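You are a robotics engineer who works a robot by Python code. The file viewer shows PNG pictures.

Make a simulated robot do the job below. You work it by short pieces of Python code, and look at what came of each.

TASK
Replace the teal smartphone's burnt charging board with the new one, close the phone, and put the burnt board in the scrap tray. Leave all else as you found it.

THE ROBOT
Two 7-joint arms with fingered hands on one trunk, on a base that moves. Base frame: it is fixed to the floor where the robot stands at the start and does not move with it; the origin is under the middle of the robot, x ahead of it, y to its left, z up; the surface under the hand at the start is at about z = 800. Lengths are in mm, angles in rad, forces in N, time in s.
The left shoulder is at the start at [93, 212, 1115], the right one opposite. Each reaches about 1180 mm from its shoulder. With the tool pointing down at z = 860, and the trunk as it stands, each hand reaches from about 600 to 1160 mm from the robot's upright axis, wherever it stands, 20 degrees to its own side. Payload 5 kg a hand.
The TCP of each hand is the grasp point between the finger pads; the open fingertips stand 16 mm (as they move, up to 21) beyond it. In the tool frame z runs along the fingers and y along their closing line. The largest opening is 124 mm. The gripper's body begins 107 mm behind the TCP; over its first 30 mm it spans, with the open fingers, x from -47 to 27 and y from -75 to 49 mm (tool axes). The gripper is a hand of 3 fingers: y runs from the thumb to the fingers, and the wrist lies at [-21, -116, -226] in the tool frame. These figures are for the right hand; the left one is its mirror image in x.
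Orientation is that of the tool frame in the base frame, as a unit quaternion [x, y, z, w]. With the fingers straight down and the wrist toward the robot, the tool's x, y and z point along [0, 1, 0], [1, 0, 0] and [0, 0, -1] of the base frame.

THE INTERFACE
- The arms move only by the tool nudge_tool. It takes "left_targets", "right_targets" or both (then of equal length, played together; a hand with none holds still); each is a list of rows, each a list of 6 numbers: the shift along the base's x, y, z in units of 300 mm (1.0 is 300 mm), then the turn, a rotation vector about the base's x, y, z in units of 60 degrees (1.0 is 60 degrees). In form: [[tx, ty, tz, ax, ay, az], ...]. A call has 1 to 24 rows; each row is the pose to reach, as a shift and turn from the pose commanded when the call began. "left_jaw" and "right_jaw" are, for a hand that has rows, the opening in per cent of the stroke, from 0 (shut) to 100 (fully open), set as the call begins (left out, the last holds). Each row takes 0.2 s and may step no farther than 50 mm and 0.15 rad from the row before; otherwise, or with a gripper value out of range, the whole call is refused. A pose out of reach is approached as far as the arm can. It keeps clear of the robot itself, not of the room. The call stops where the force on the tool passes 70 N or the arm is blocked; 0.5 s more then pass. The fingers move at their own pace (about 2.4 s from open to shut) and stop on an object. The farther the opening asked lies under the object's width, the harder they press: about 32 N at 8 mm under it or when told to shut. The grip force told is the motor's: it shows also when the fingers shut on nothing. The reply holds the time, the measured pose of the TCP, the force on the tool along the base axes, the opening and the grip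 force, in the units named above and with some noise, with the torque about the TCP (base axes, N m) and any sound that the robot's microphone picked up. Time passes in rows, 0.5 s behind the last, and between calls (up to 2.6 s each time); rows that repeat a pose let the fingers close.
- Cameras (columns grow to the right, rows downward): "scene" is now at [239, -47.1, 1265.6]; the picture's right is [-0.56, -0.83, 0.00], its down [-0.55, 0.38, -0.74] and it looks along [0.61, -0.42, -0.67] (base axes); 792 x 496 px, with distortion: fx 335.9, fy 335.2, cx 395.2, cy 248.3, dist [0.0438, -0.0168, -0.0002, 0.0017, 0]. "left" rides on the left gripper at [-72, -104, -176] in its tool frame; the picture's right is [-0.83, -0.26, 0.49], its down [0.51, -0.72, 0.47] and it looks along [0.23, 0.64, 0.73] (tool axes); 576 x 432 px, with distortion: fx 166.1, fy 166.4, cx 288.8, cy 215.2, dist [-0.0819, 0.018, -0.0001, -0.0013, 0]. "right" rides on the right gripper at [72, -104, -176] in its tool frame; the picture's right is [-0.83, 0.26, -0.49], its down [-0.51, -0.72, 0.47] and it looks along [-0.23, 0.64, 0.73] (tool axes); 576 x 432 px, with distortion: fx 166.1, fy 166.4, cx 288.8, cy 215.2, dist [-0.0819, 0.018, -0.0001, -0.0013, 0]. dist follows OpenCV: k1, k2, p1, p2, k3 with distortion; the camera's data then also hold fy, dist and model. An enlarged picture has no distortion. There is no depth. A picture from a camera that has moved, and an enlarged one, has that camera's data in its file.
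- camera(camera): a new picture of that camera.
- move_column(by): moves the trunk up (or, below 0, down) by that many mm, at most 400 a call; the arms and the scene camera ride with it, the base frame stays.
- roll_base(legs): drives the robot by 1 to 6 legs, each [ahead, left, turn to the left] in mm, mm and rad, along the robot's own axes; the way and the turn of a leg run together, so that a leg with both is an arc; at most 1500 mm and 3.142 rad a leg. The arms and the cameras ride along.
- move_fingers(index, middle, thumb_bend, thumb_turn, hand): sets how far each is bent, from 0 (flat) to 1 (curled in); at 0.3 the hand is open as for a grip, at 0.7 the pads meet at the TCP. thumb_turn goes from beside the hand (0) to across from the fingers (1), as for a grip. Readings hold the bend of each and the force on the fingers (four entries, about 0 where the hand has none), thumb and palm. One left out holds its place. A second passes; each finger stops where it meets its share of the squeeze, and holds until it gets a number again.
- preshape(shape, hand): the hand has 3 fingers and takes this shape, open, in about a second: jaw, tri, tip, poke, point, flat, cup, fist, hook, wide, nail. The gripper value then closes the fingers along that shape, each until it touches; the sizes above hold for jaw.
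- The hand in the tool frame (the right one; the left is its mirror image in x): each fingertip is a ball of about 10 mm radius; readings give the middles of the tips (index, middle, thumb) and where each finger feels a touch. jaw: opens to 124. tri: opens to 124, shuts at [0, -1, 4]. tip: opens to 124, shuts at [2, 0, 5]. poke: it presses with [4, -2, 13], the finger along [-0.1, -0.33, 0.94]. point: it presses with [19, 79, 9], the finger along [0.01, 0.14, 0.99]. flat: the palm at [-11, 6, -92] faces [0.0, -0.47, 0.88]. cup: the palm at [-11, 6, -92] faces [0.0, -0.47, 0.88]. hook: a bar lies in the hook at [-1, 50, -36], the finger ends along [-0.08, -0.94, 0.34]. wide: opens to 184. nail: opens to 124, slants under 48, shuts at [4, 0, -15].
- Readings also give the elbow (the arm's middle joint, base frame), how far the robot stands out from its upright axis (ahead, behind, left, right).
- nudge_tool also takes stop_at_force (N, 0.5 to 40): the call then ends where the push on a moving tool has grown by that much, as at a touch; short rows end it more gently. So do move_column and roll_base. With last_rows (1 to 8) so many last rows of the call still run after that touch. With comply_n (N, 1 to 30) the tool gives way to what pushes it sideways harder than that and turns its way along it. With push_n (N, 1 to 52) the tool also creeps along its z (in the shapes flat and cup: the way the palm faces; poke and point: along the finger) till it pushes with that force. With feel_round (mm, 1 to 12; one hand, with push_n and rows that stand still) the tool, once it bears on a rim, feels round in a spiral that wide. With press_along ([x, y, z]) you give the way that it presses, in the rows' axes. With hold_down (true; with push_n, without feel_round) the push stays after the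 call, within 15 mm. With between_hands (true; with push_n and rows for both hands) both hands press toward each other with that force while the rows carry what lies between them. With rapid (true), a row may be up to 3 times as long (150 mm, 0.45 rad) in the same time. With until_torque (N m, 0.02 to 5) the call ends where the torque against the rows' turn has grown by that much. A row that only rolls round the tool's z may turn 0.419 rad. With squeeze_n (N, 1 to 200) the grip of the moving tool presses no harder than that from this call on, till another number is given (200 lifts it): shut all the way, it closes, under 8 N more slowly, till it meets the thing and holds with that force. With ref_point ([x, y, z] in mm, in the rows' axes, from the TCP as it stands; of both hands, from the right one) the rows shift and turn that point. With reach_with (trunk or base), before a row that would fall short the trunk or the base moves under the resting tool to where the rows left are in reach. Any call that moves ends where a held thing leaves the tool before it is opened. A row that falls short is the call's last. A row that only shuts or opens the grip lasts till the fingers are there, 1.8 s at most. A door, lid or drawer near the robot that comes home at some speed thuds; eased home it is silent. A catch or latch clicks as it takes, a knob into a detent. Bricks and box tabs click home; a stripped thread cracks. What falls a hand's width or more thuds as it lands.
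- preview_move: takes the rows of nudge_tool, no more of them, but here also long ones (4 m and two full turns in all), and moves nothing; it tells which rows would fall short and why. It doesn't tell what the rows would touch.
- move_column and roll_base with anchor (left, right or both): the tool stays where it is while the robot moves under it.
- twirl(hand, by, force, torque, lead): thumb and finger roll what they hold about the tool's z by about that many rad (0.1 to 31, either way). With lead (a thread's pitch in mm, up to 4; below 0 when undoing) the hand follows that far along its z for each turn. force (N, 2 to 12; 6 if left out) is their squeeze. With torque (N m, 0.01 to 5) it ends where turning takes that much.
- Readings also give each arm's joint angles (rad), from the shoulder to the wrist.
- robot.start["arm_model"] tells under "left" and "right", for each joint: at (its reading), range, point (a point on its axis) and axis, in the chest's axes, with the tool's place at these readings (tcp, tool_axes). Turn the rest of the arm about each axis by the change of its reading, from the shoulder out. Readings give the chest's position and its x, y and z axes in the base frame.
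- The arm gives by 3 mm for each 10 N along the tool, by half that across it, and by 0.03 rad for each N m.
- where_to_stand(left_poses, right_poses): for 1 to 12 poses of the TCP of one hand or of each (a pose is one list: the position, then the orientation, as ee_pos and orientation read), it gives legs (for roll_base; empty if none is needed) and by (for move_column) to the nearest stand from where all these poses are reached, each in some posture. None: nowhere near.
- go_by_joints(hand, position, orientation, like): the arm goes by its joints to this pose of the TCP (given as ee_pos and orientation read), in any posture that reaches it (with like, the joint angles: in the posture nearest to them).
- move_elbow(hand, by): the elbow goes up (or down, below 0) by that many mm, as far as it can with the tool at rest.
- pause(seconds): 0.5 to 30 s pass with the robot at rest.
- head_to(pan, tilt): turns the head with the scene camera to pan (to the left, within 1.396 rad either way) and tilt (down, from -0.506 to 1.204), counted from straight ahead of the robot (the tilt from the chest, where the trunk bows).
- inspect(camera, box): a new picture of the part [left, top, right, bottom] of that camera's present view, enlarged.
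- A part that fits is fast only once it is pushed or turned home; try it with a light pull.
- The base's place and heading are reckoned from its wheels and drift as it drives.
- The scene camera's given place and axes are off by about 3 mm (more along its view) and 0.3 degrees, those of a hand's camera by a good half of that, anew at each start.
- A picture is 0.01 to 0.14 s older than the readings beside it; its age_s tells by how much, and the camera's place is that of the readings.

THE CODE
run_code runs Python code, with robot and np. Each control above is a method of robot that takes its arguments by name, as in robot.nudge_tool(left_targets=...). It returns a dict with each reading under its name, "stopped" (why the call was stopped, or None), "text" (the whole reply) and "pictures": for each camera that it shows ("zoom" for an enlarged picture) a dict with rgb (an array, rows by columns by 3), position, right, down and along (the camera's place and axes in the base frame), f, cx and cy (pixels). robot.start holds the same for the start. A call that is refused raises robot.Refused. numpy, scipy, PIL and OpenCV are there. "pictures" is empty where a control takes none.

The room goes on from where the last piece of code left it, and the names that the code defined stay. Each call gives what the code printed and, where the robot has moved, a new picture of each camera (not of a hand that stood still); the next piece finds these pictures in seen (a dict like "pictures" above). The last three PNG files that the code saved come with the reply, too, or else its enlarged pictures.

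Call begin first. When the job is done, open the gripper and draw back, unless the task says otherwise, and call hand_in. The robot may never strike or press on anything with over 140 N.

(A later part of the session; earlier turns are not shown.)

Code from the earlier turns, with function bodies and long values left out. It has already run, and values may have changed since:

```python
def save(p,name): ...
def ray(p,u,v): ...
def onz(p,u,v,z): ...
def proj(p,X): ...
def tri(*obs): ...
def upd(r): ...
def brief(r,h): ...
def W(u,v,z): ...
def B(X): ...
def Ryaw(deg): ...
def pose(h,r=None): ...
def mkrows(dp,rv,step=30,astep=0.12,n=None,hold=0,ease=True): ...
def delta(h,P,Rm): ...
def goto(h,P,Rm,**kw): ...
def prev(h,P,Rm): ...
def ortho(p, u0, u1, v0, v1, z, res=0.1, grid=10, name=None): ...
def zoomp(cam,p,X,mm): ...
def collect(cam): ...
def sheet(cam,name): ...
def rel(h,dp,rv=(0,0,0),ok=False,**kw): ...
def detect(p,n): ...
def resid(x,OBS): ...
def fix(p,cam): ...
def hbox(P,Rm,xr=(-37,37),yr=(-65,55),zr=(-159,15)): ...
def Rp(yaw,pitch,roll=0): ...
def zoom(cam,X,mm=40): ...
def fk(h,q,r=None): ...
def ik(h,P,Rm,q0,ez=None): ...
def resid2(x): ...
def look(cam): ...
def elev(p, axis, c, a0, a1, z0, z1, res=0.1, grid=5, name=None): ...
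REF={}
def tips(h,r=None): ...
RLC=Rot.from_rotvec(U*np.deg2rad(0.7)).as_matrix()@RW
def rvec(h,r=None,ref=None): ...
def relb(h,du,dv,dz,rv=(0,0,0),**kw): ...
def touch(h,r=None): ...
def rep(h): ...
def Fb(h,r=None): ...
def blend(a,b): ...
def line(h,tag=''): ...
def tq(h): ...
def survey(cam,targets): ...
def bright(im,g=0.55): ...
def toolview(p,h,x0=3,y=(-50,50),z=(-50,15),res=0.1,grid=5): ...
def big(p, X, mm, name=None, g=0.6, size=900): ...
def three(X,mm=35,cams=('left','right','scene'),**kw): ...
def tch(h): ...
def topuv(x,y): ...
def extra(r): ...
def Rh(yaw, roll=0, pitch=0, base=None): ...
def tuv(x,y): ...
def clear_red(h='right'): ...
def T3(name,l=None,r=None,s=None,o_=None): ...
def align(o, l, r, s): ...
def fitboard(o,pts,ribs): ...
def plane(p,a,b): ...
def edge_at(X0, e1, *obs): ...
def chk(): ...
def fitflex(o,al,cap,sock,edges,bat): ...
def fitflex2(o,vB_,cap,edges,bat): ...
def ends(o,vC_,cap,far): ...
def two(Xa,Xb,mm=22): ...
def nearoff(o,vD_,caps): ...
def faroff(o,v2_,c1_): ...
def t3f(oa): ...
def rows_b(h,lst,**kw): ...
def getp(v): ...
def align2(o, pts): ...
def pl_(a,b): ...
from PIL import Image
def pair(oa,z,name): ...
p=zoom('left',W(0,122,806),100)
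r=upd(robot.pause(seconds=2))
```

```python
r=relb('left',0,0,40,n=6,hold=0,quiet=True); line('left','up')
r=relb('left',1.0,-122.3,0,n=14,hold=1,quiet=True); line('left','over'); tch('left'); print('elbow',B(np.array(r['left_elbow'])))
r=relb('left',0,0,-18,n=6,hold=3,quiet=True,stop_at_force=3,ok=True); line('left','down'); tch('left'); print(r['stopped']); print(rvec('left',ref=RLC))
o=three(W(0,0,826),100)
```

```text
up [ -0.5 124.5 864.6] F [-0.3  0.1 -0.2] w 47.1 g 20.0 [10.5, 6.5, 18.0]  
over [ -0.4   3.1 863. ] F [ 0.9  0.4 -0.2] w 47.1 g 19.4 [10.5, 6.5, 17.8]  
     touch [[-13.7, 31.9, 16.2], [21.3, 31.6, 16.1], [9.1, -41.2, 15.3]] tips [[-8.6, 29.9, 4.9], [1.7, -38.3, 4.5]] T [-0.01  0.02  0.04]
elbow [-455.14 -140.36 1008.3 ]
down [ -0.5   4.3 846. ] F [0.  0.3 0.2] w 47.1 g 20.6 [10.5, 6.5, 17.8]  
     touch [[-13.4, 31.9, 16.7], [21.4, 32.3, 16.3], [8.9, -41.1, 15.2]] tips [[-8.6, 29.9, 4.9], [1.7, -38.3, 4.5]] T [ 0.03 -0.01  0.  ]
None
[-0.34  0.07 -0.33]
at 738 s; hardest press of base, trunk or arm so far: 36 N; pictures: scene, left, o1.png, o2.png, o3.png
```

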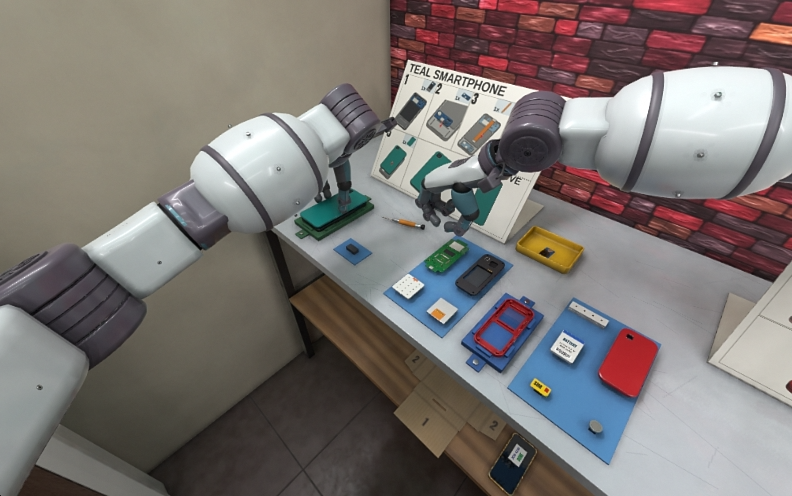

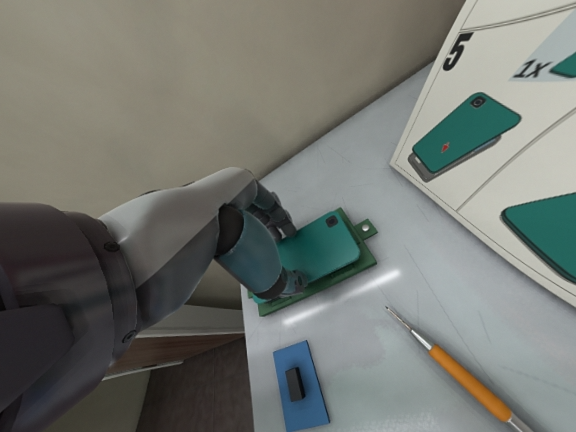

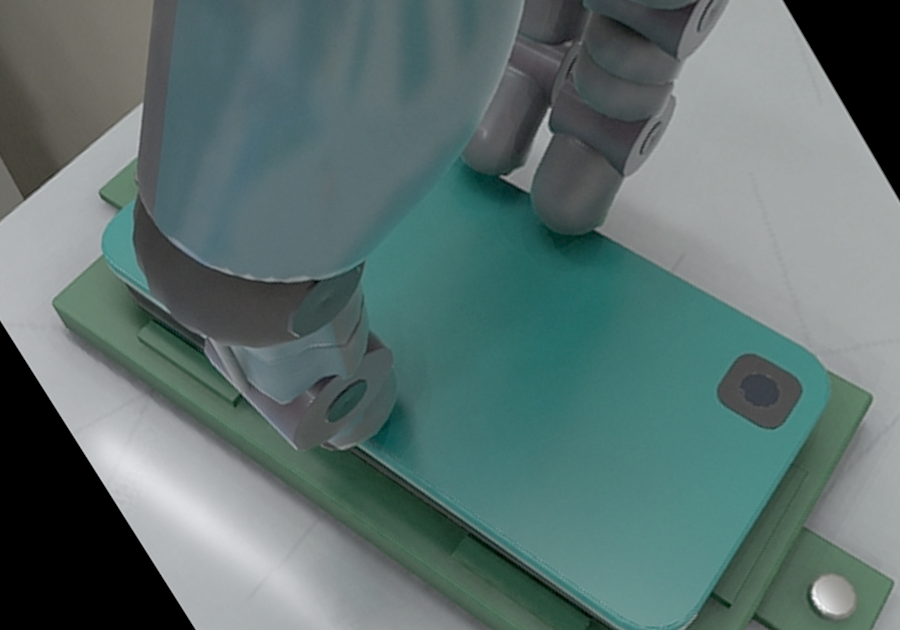

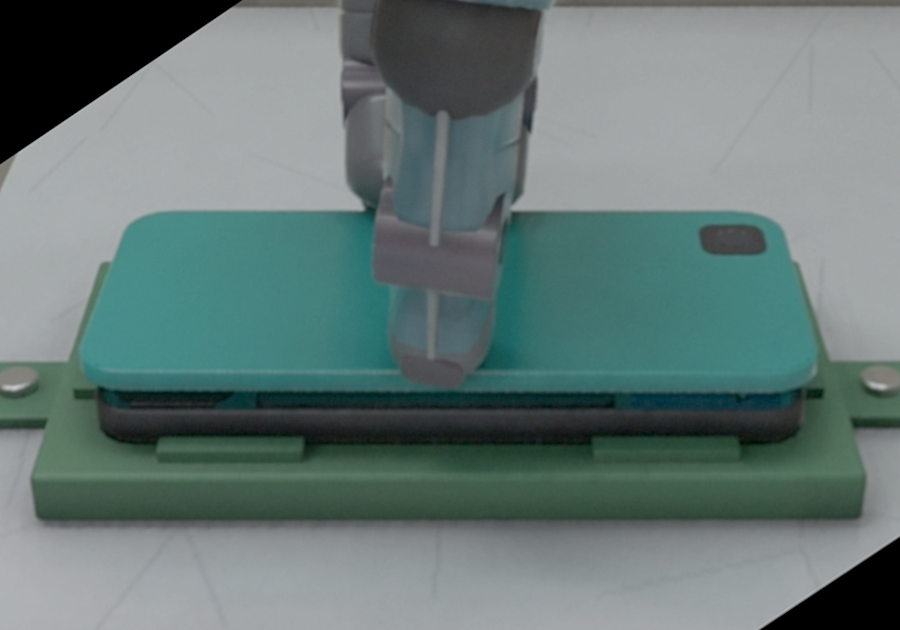

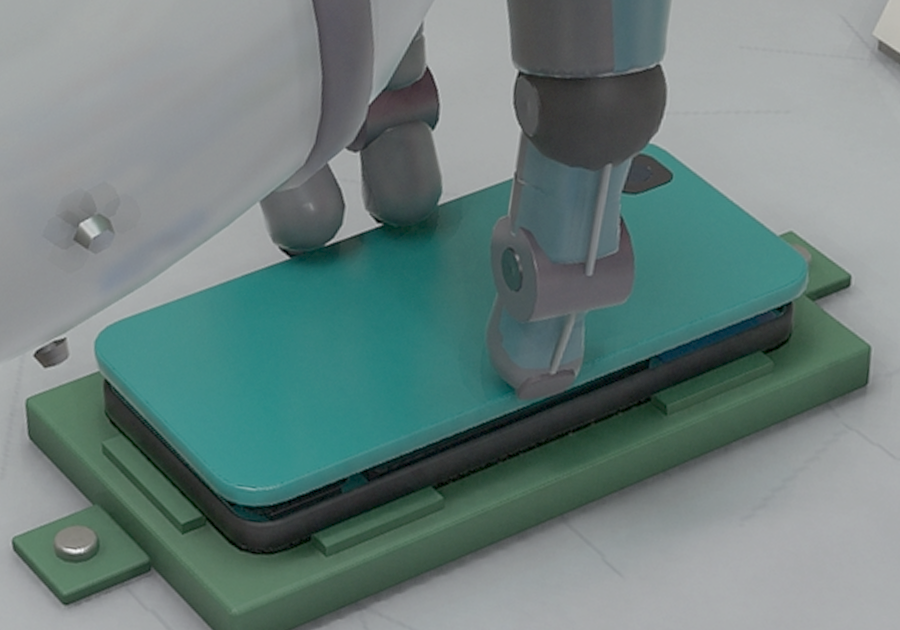

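```python
X1=W(55,-5,826)
oo=three(X1,45)
for k in ('cover_grip_left','cover_up8_left','closed_left','closed_right','closed_scene','cover_grip_scene'):
    x=REF[k]; print(k,B(np.array(x['position'])) if 'position' in x else x.keys())
print([B(np.array(oo[k]['position'])) for k in ('left','right','scene')])
```

```text
cover_grip_left [  72.95 -106.09 1004.58]
cover_up8_left [  72.21 -104.8  1021.37]
closed_left [-270.49  -14.53  936.81]
closed_right [  30.97  -96.82 1095.73]
closed_scene [-363.3  -547.97 1265.1 ]
cover_grip_scene [-364.21 -549.05 1270.2 ]
[array([  72.44, -100.68, 1021.27]), array([   0.74, -365.73, 1040.72]), array([-366.3 , -552.58, 1289.3 ])]
at 738 s; hardest press of base, trunk or arm so far: 36 N; pictures: o1.png, o2.png, o3.png
```

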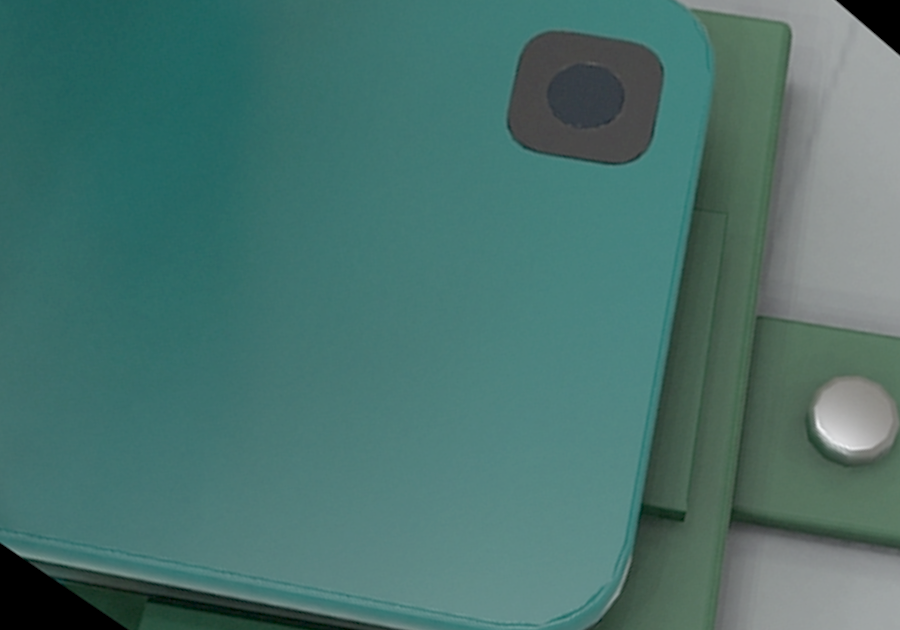

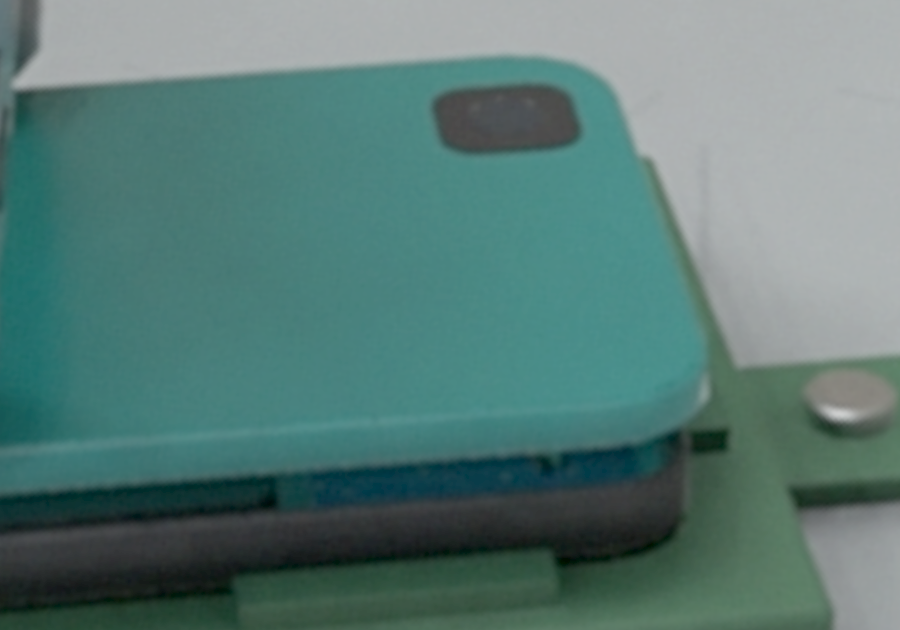

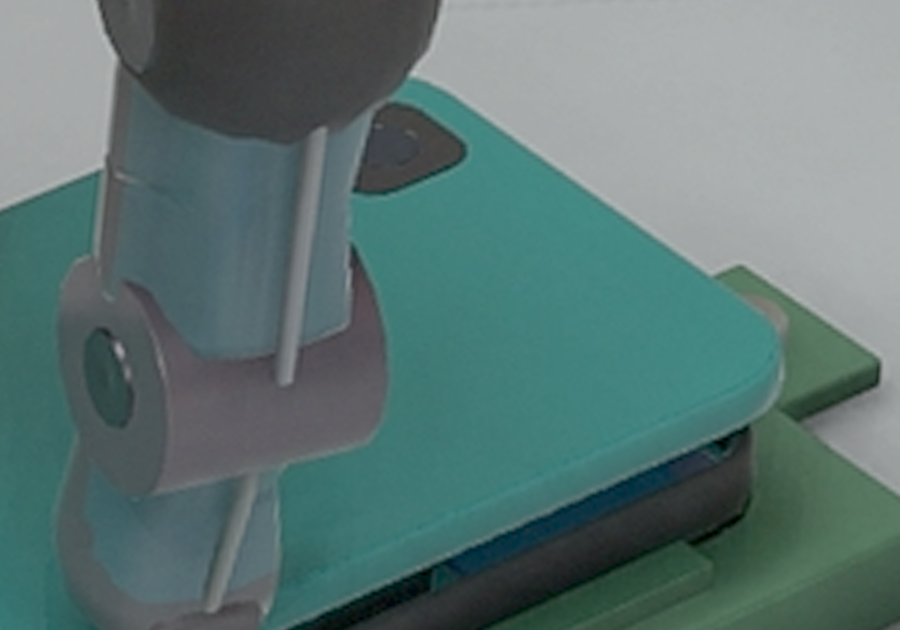

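```python
rg=big(REF['cover_grip_left'],X1,45,'z1.png'); ru=big(REF['cover_up8_left'],X1,45,'z2.png'); rs=big(REF['cover_grip_scene'],X1,45,'z3.png')
```

```text
at 738 s; hardest press of base, trunk or arm so far: 36 N; pictures: z1.png, z2.png, z3.png
```

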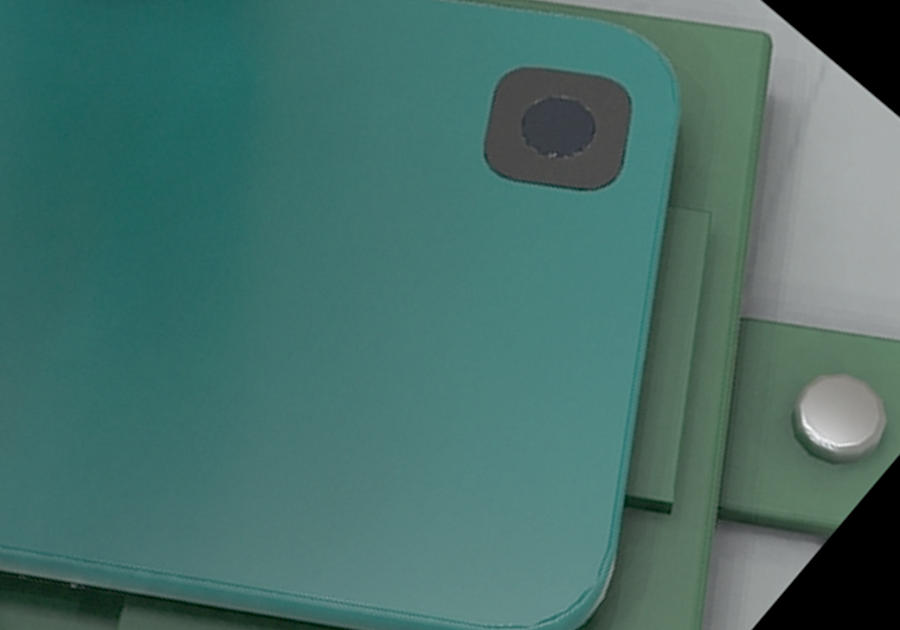

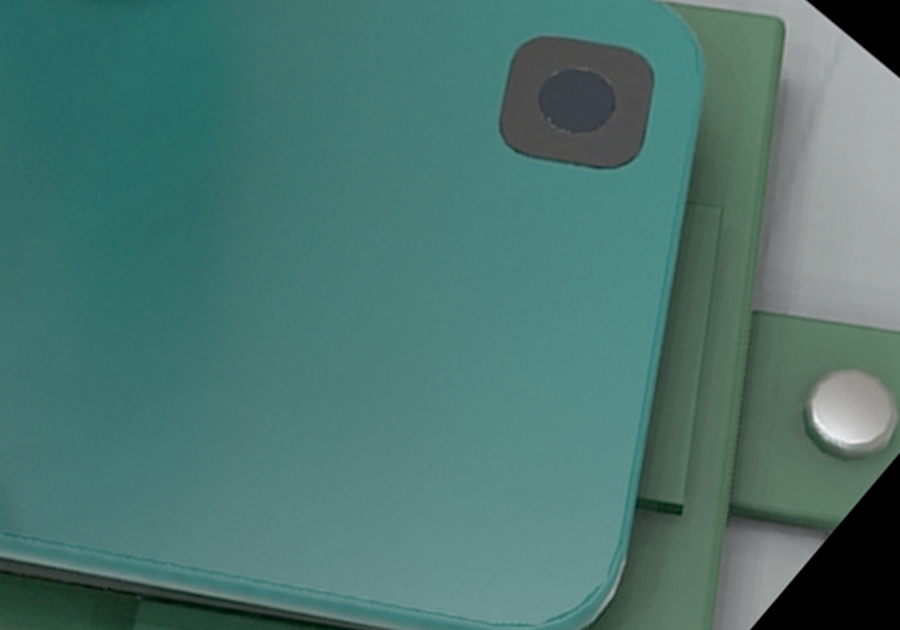

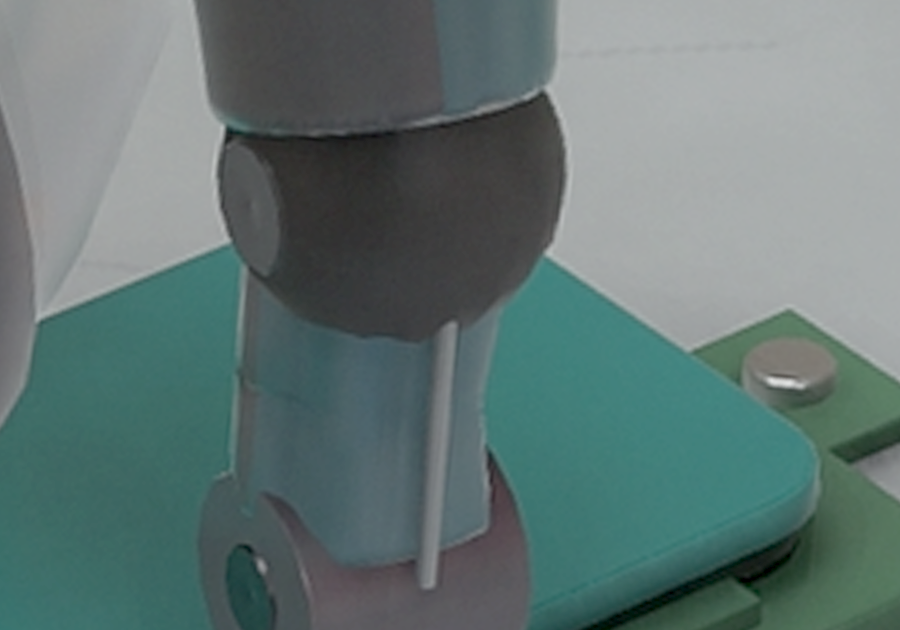

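```python
oa=align(oo,(686,511),(727,431),(0,0)) if False else None
def shifted(p,px,X):
    q=dict(p); d=ray(p,*px); 
    d=d[1] if isinstance(d,tuple) else d
    d=np.array(d)/np.linalg.norm(d); o0=np.array(p['position']); X=np.array(X)
    q['position']=X-d*np.dot(X-o0,d); return q
def tr(ps,pxs):
    A=np.zeros((3,3)); b=np.zeros(3)
    for p,px in zip(ps,pxs):
        d=ray(p,*px); d=d[1] if isinstance(d,tuple) else d; d=np.array(d)/np.linalg.norm(d); M=np.eye(3)-np.outer(d,d); A+=M; b+=M@np.array(p['position'])
    return np.linalg.solve(A,b)
C0=tr([oo['left'],oo['right']],[(686,511),(727,431)]); print('rib corner',B(C0))
Ln=shifted(oo['left'],(686,511),C0); Rn=shifted(oo['right'],(727,431),C0)
print('other rib corner',B(onz(Ln,726,212,B(C0)[2])))
print('bolt',B(tr([Ln,Rn],[(856,416),(851,393)])))
Lw=B(tr([Ln,Rn],[(586,97),(506,118)])); print('lens now',Lw)
Lr=shifted(rg,(672,502),C0)
for z in (822,823,824,825): print(z,'ref lens',B(onz(Lr,559,127,z)))
Lu=shifted(ru,(683,505),C0)
for z in (829,830,831,832): print(z,'up8 lens',B(onz(Lu,577,101,z)))
ca=big(REF['closed_left'],W(62,10,822),40,'z1.png'); cb=big(REF['closed_right'],W(62,10,822),40,'z2.png'); cc=big(REF['closed_scene'],W(62,10,822),40,'z3.png')
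```

```text
rib corner [ 81.05 -18.27 818.07]
other rib corner [ 80.75  16.31 818.07]
bolt [ 97.74  -1.55 810.83]
lens now [ 64.5   16.44 836.24]
822 ref lens [ 63.51  21.79 822.  ]
823 ref lens [ 63.57  21.09 823.  ]
824 ref lens [ 63.63  20.38 824.  ]
825 ref lens [ 63.69  19.68 825.  ]
829 up8 lens [ 64.25  20.06 829.  ]
830 up8 lens [ 64.3   19.41 830.  ]
831 up8 lens [ 64.34  18.76 831.  ]
832 up8 lens [ 64.38  18.11 832.  ]
at 738 s; hardest press of base, trunk or arm so far: 36 N; pictures: z1.png, z2.png, z3.png
```

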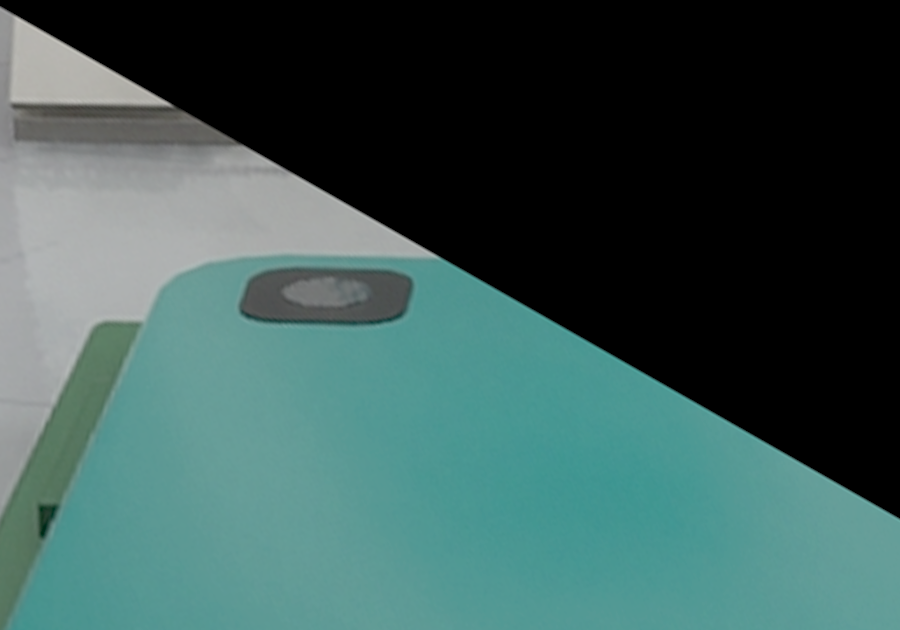

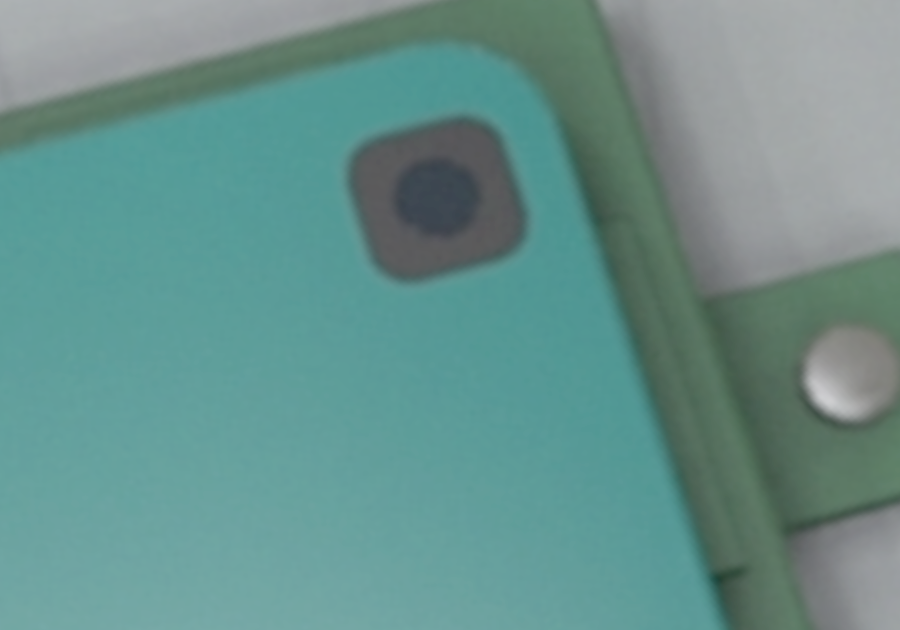

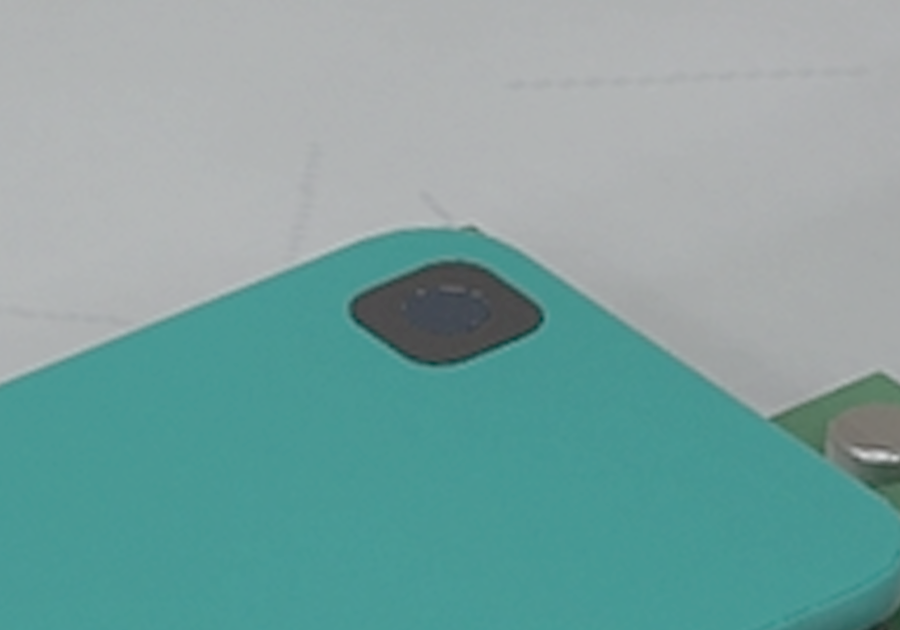

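```python
r=relb('left',0.6,2.3,-3,n=3,hold=4,quiet=True,stop_at_force=2,ok=True); line('left','adj'); tch('left'); print(r['stopped'])
def corners(name='z1.png'):
    ims=[]
    for cam,X in (('right',W(-74,-28,822)),('right',W(74,-28,822)),('scene',W(-73,31,822)),('scene',W(73,-31,822))):
        p=zoom(cam,X,16); big(p,X,12,'tmp.png'); ims.append(Image.open('tmp.png').copy().resize((600,420)))
    im=Image.new('RGB',(1200,840))
    for i,a in enumerate(ims): im.paste(a,((i%2)*600,(i//2)*420))
    im.save(name)
oo=three(X1,45,cams=('left','right'))
corners()
```

```text
adj [  0.6   5.7 842.3] F [0.1 0.3 0.1] w 47.1 g 20.1 [10.4, 6.6, 17.9]  
     touch [[-12.6, 31.9, 15.9], [20.4, 32.3, 15.0], [9.3, -42.0, 15.2]] tips [[-8.6, 29.9, 4.9], [1.7, -38.3, 4.5]] T [ 0.   -0.01 -0.03]
None
at 739 s; hardest press of base, trunk or arm so far: 36 N; pictures: scene, o2.png, tmp.png, z1.png
```

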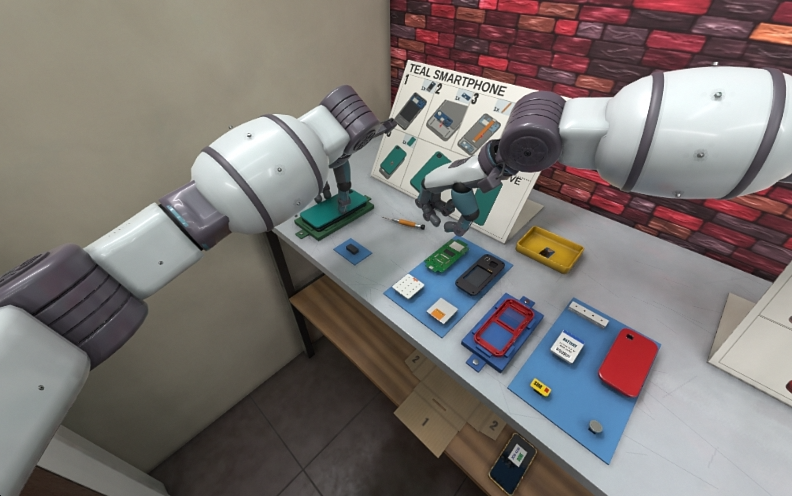

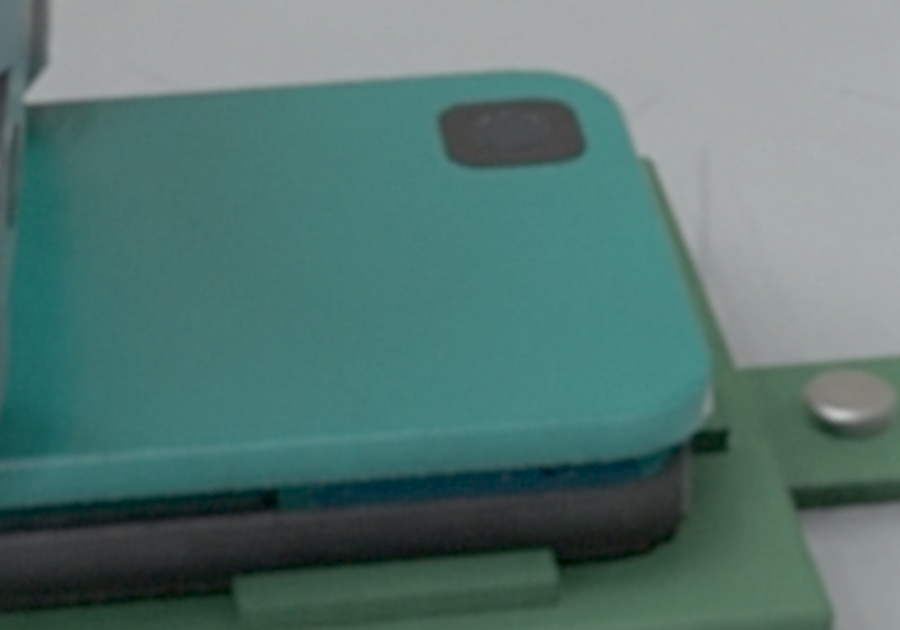

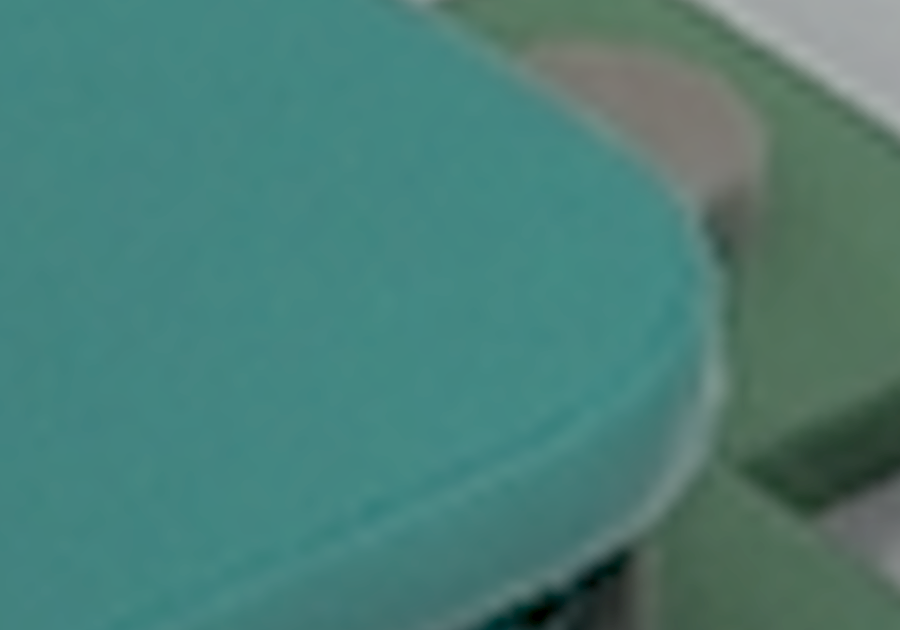

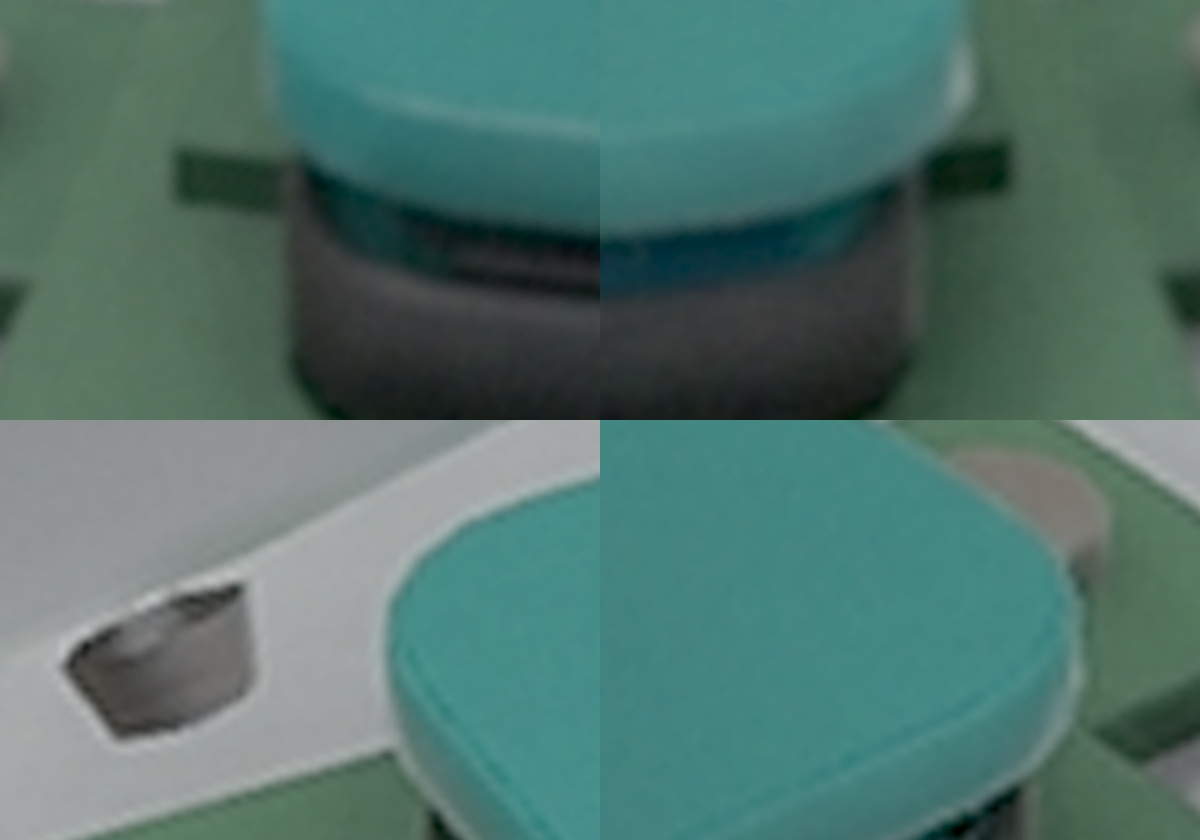

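```python
def corners(name='z1.png'):
    ims=[]
    for cam,X in (('right',W(-74,-28,821)),('right',W(74,-28,821)),('scene',W(-69,28,812)),('scene',W(77,-34,812))):
        p=zoom(cam,X,18); q=big(p,X,12,None); a=np.array(q['rgb']); ims.append(Image.fromarray(a.astype('uint8')).resize((600,420)))
    im=Image.new('RGB',(1200,840))
    for i,a in enumerate(ims): im.paste(a,((i%2)*600,(i//2)*420))
    im.save(name)
oo=three(X1,45,cams=('left','right'))
corners()
```

```text
at 739 s; hardest press of base, trunk or arm so far: 36 N; pictures: o1.png, o2.png, z1.png
```

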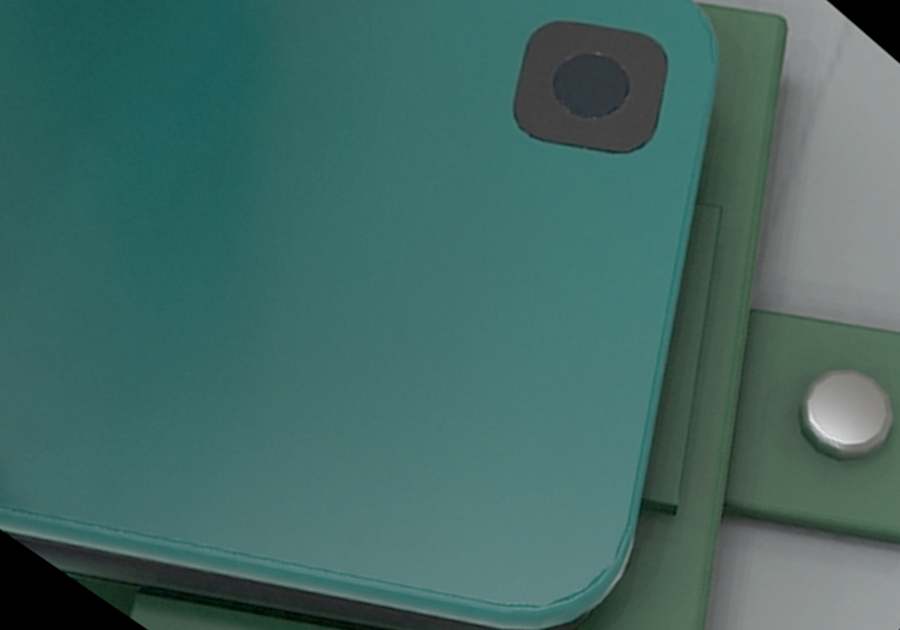

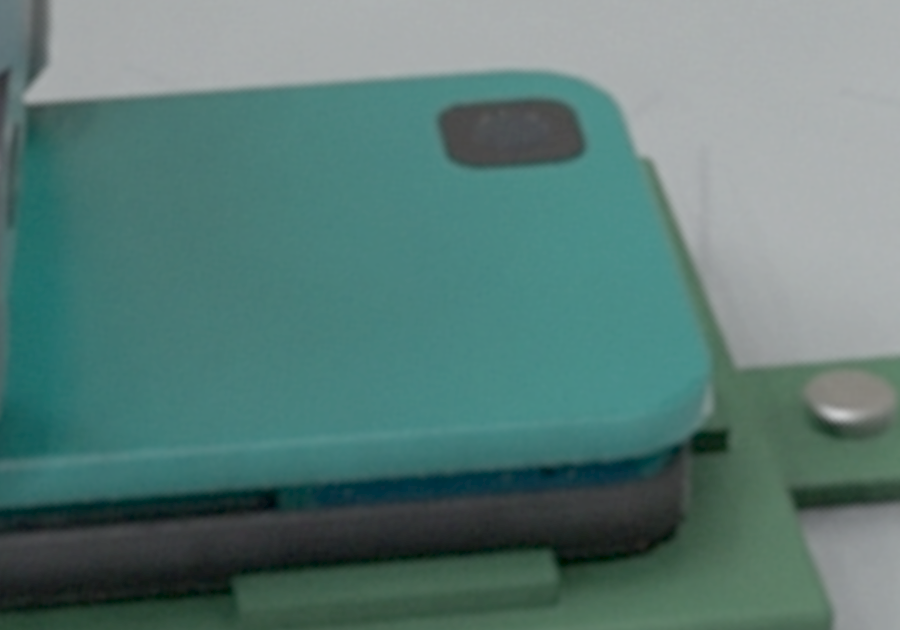

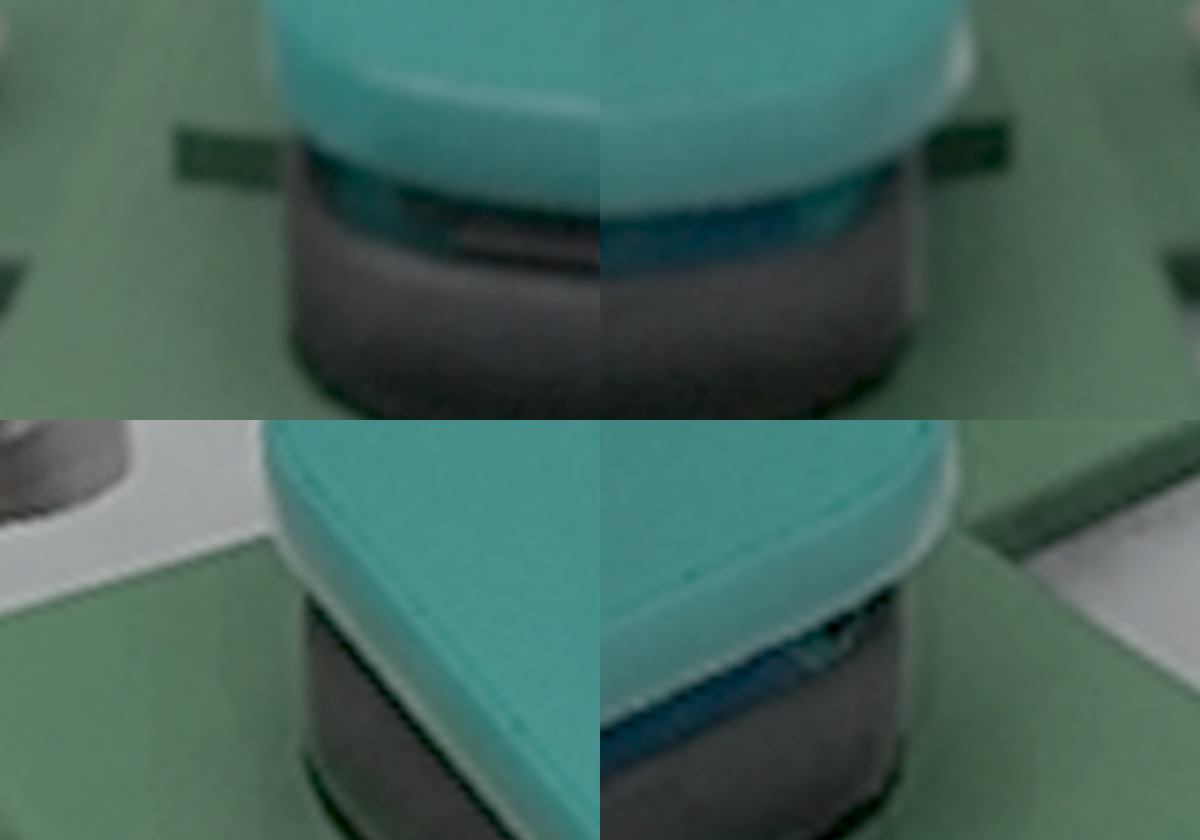

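```python
Ln=shifted(oo['left'],(677,504),C0); Rn=shifted(oo['right'],(727,431),C0)
print('other rib corner',B(onz(Ln,720,207,B(C0)[2])))
Lw=B(tr([Ln,Rn],[(591,86),(511,133)])); print('lens now',Lw)
p=zoom('left',W(0,-20,826),100); p2=dict(p); p2['position']=np.array(p['position'])+np.array(Ln['position'])-np.array(oo['left']['position'])
ortho(p2,-90,90,-55,-15,818.07,res=0.15,grid=10,name='z1.png')
im=Image.open('z1.png').rotate(-90,expand=True); im.save('z1.png')
Lr2=dict(REF['cover_grip_left']); Lr2['position']=np.array(Lr2['position'])+np.array(Lr['position'])-np.array(rg['position'])
ortho(Lr2,-90,90,-55,-15,818.07,res=0.15,grid=10,name='z2.png')
im=Image.open('z2.png').rotate(-90,expand=True); im.save('z2.png')
p=zoom('right',W(0,-20,822),95); big(p,W(0,-20,822),90,'z3.png',size=1400)
```

```text
other rib corner [ 80.88  16.09 818.07]
lens now [ 65.48  19.15 832.99]
at 739 s; hardest press of base, trunk or arm so far: 36 N; pictures: z1.png, z2.png, z3.png
```

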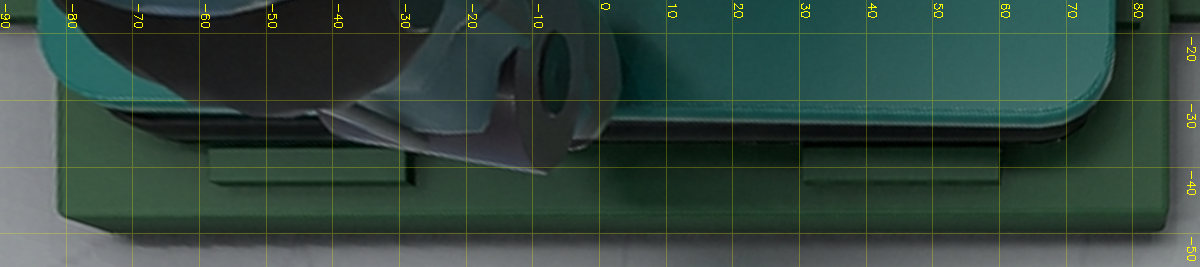

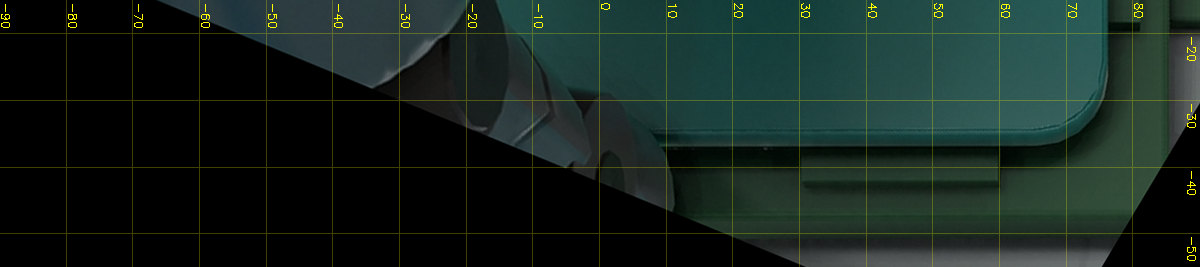

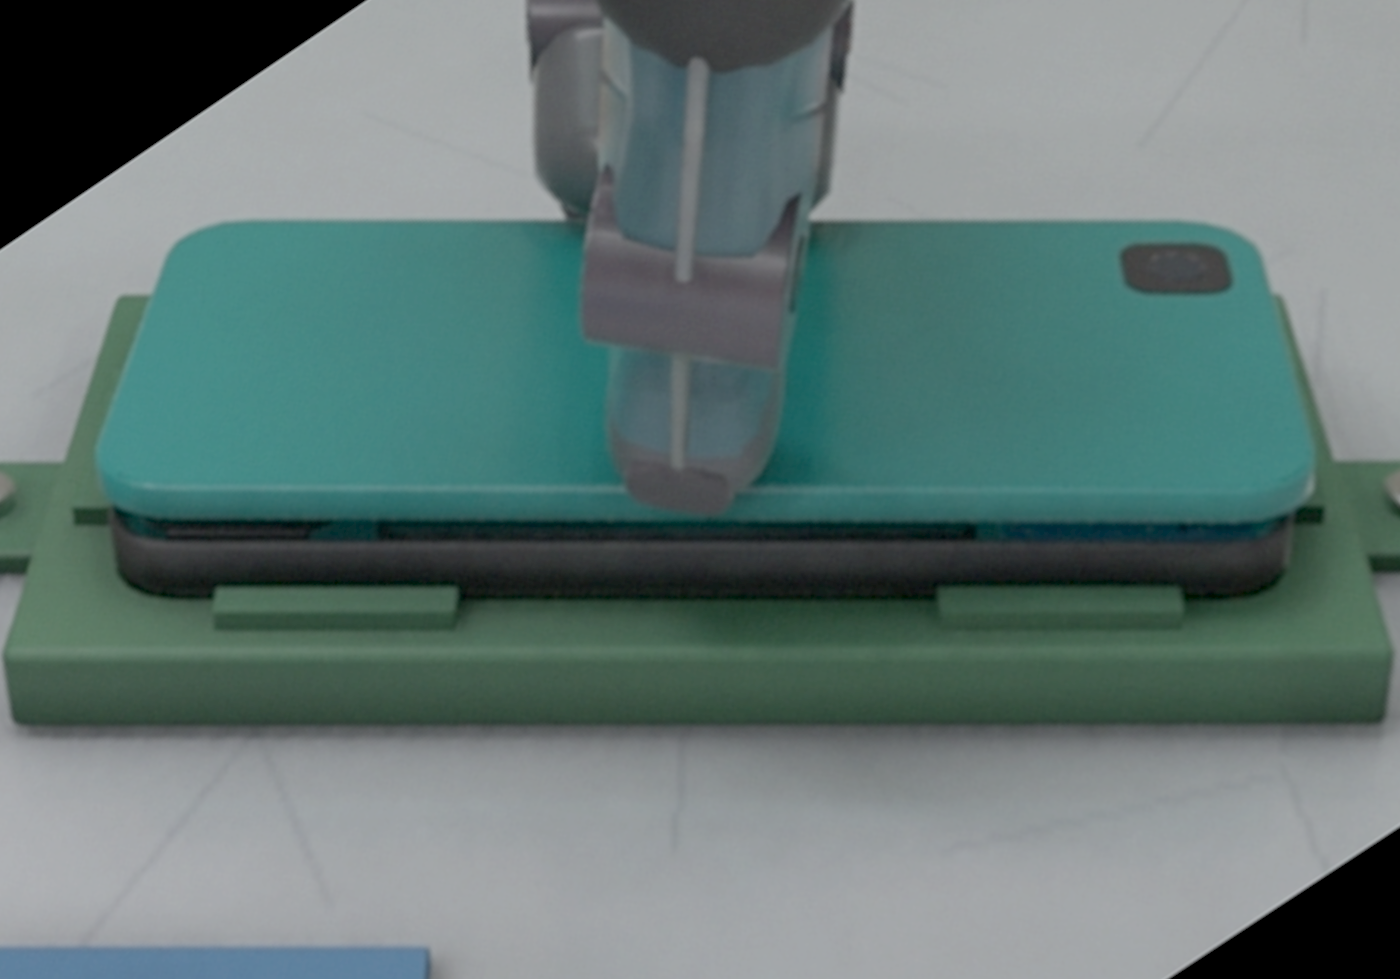

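```python
r=relb('left',-1.2,-1.0,-2,rv=(0,0.4,1.15),n=3,hold=4,quiet=True,stop_at_force=2,ok=True); line('left','adj'); tch('left'); print(r['stopped'])
oo=three(X1,45,cams=('left','right'))
corners('z1.png')
```

```text
adj [ -0.9   4.9 840.2] F [-0.2 -0.  -0.3] w 47.1 g 19.9 [10.5, 6.5, 17.8]  
     touch [[-12.4, 31.7, 15.1], [21.3, 31.8, 15.9], [8.7, -40.9, 14.9]] tips [[-8.6, 29.9, 4.9], [1.7, -38.3, 4.5]] T [-0.01 -0.01  0.  ]
None
at 741 s; hardest press of base, trunk or arm so far: 36 N; pictures: scene, o1.png, o2.png, z1.png
```

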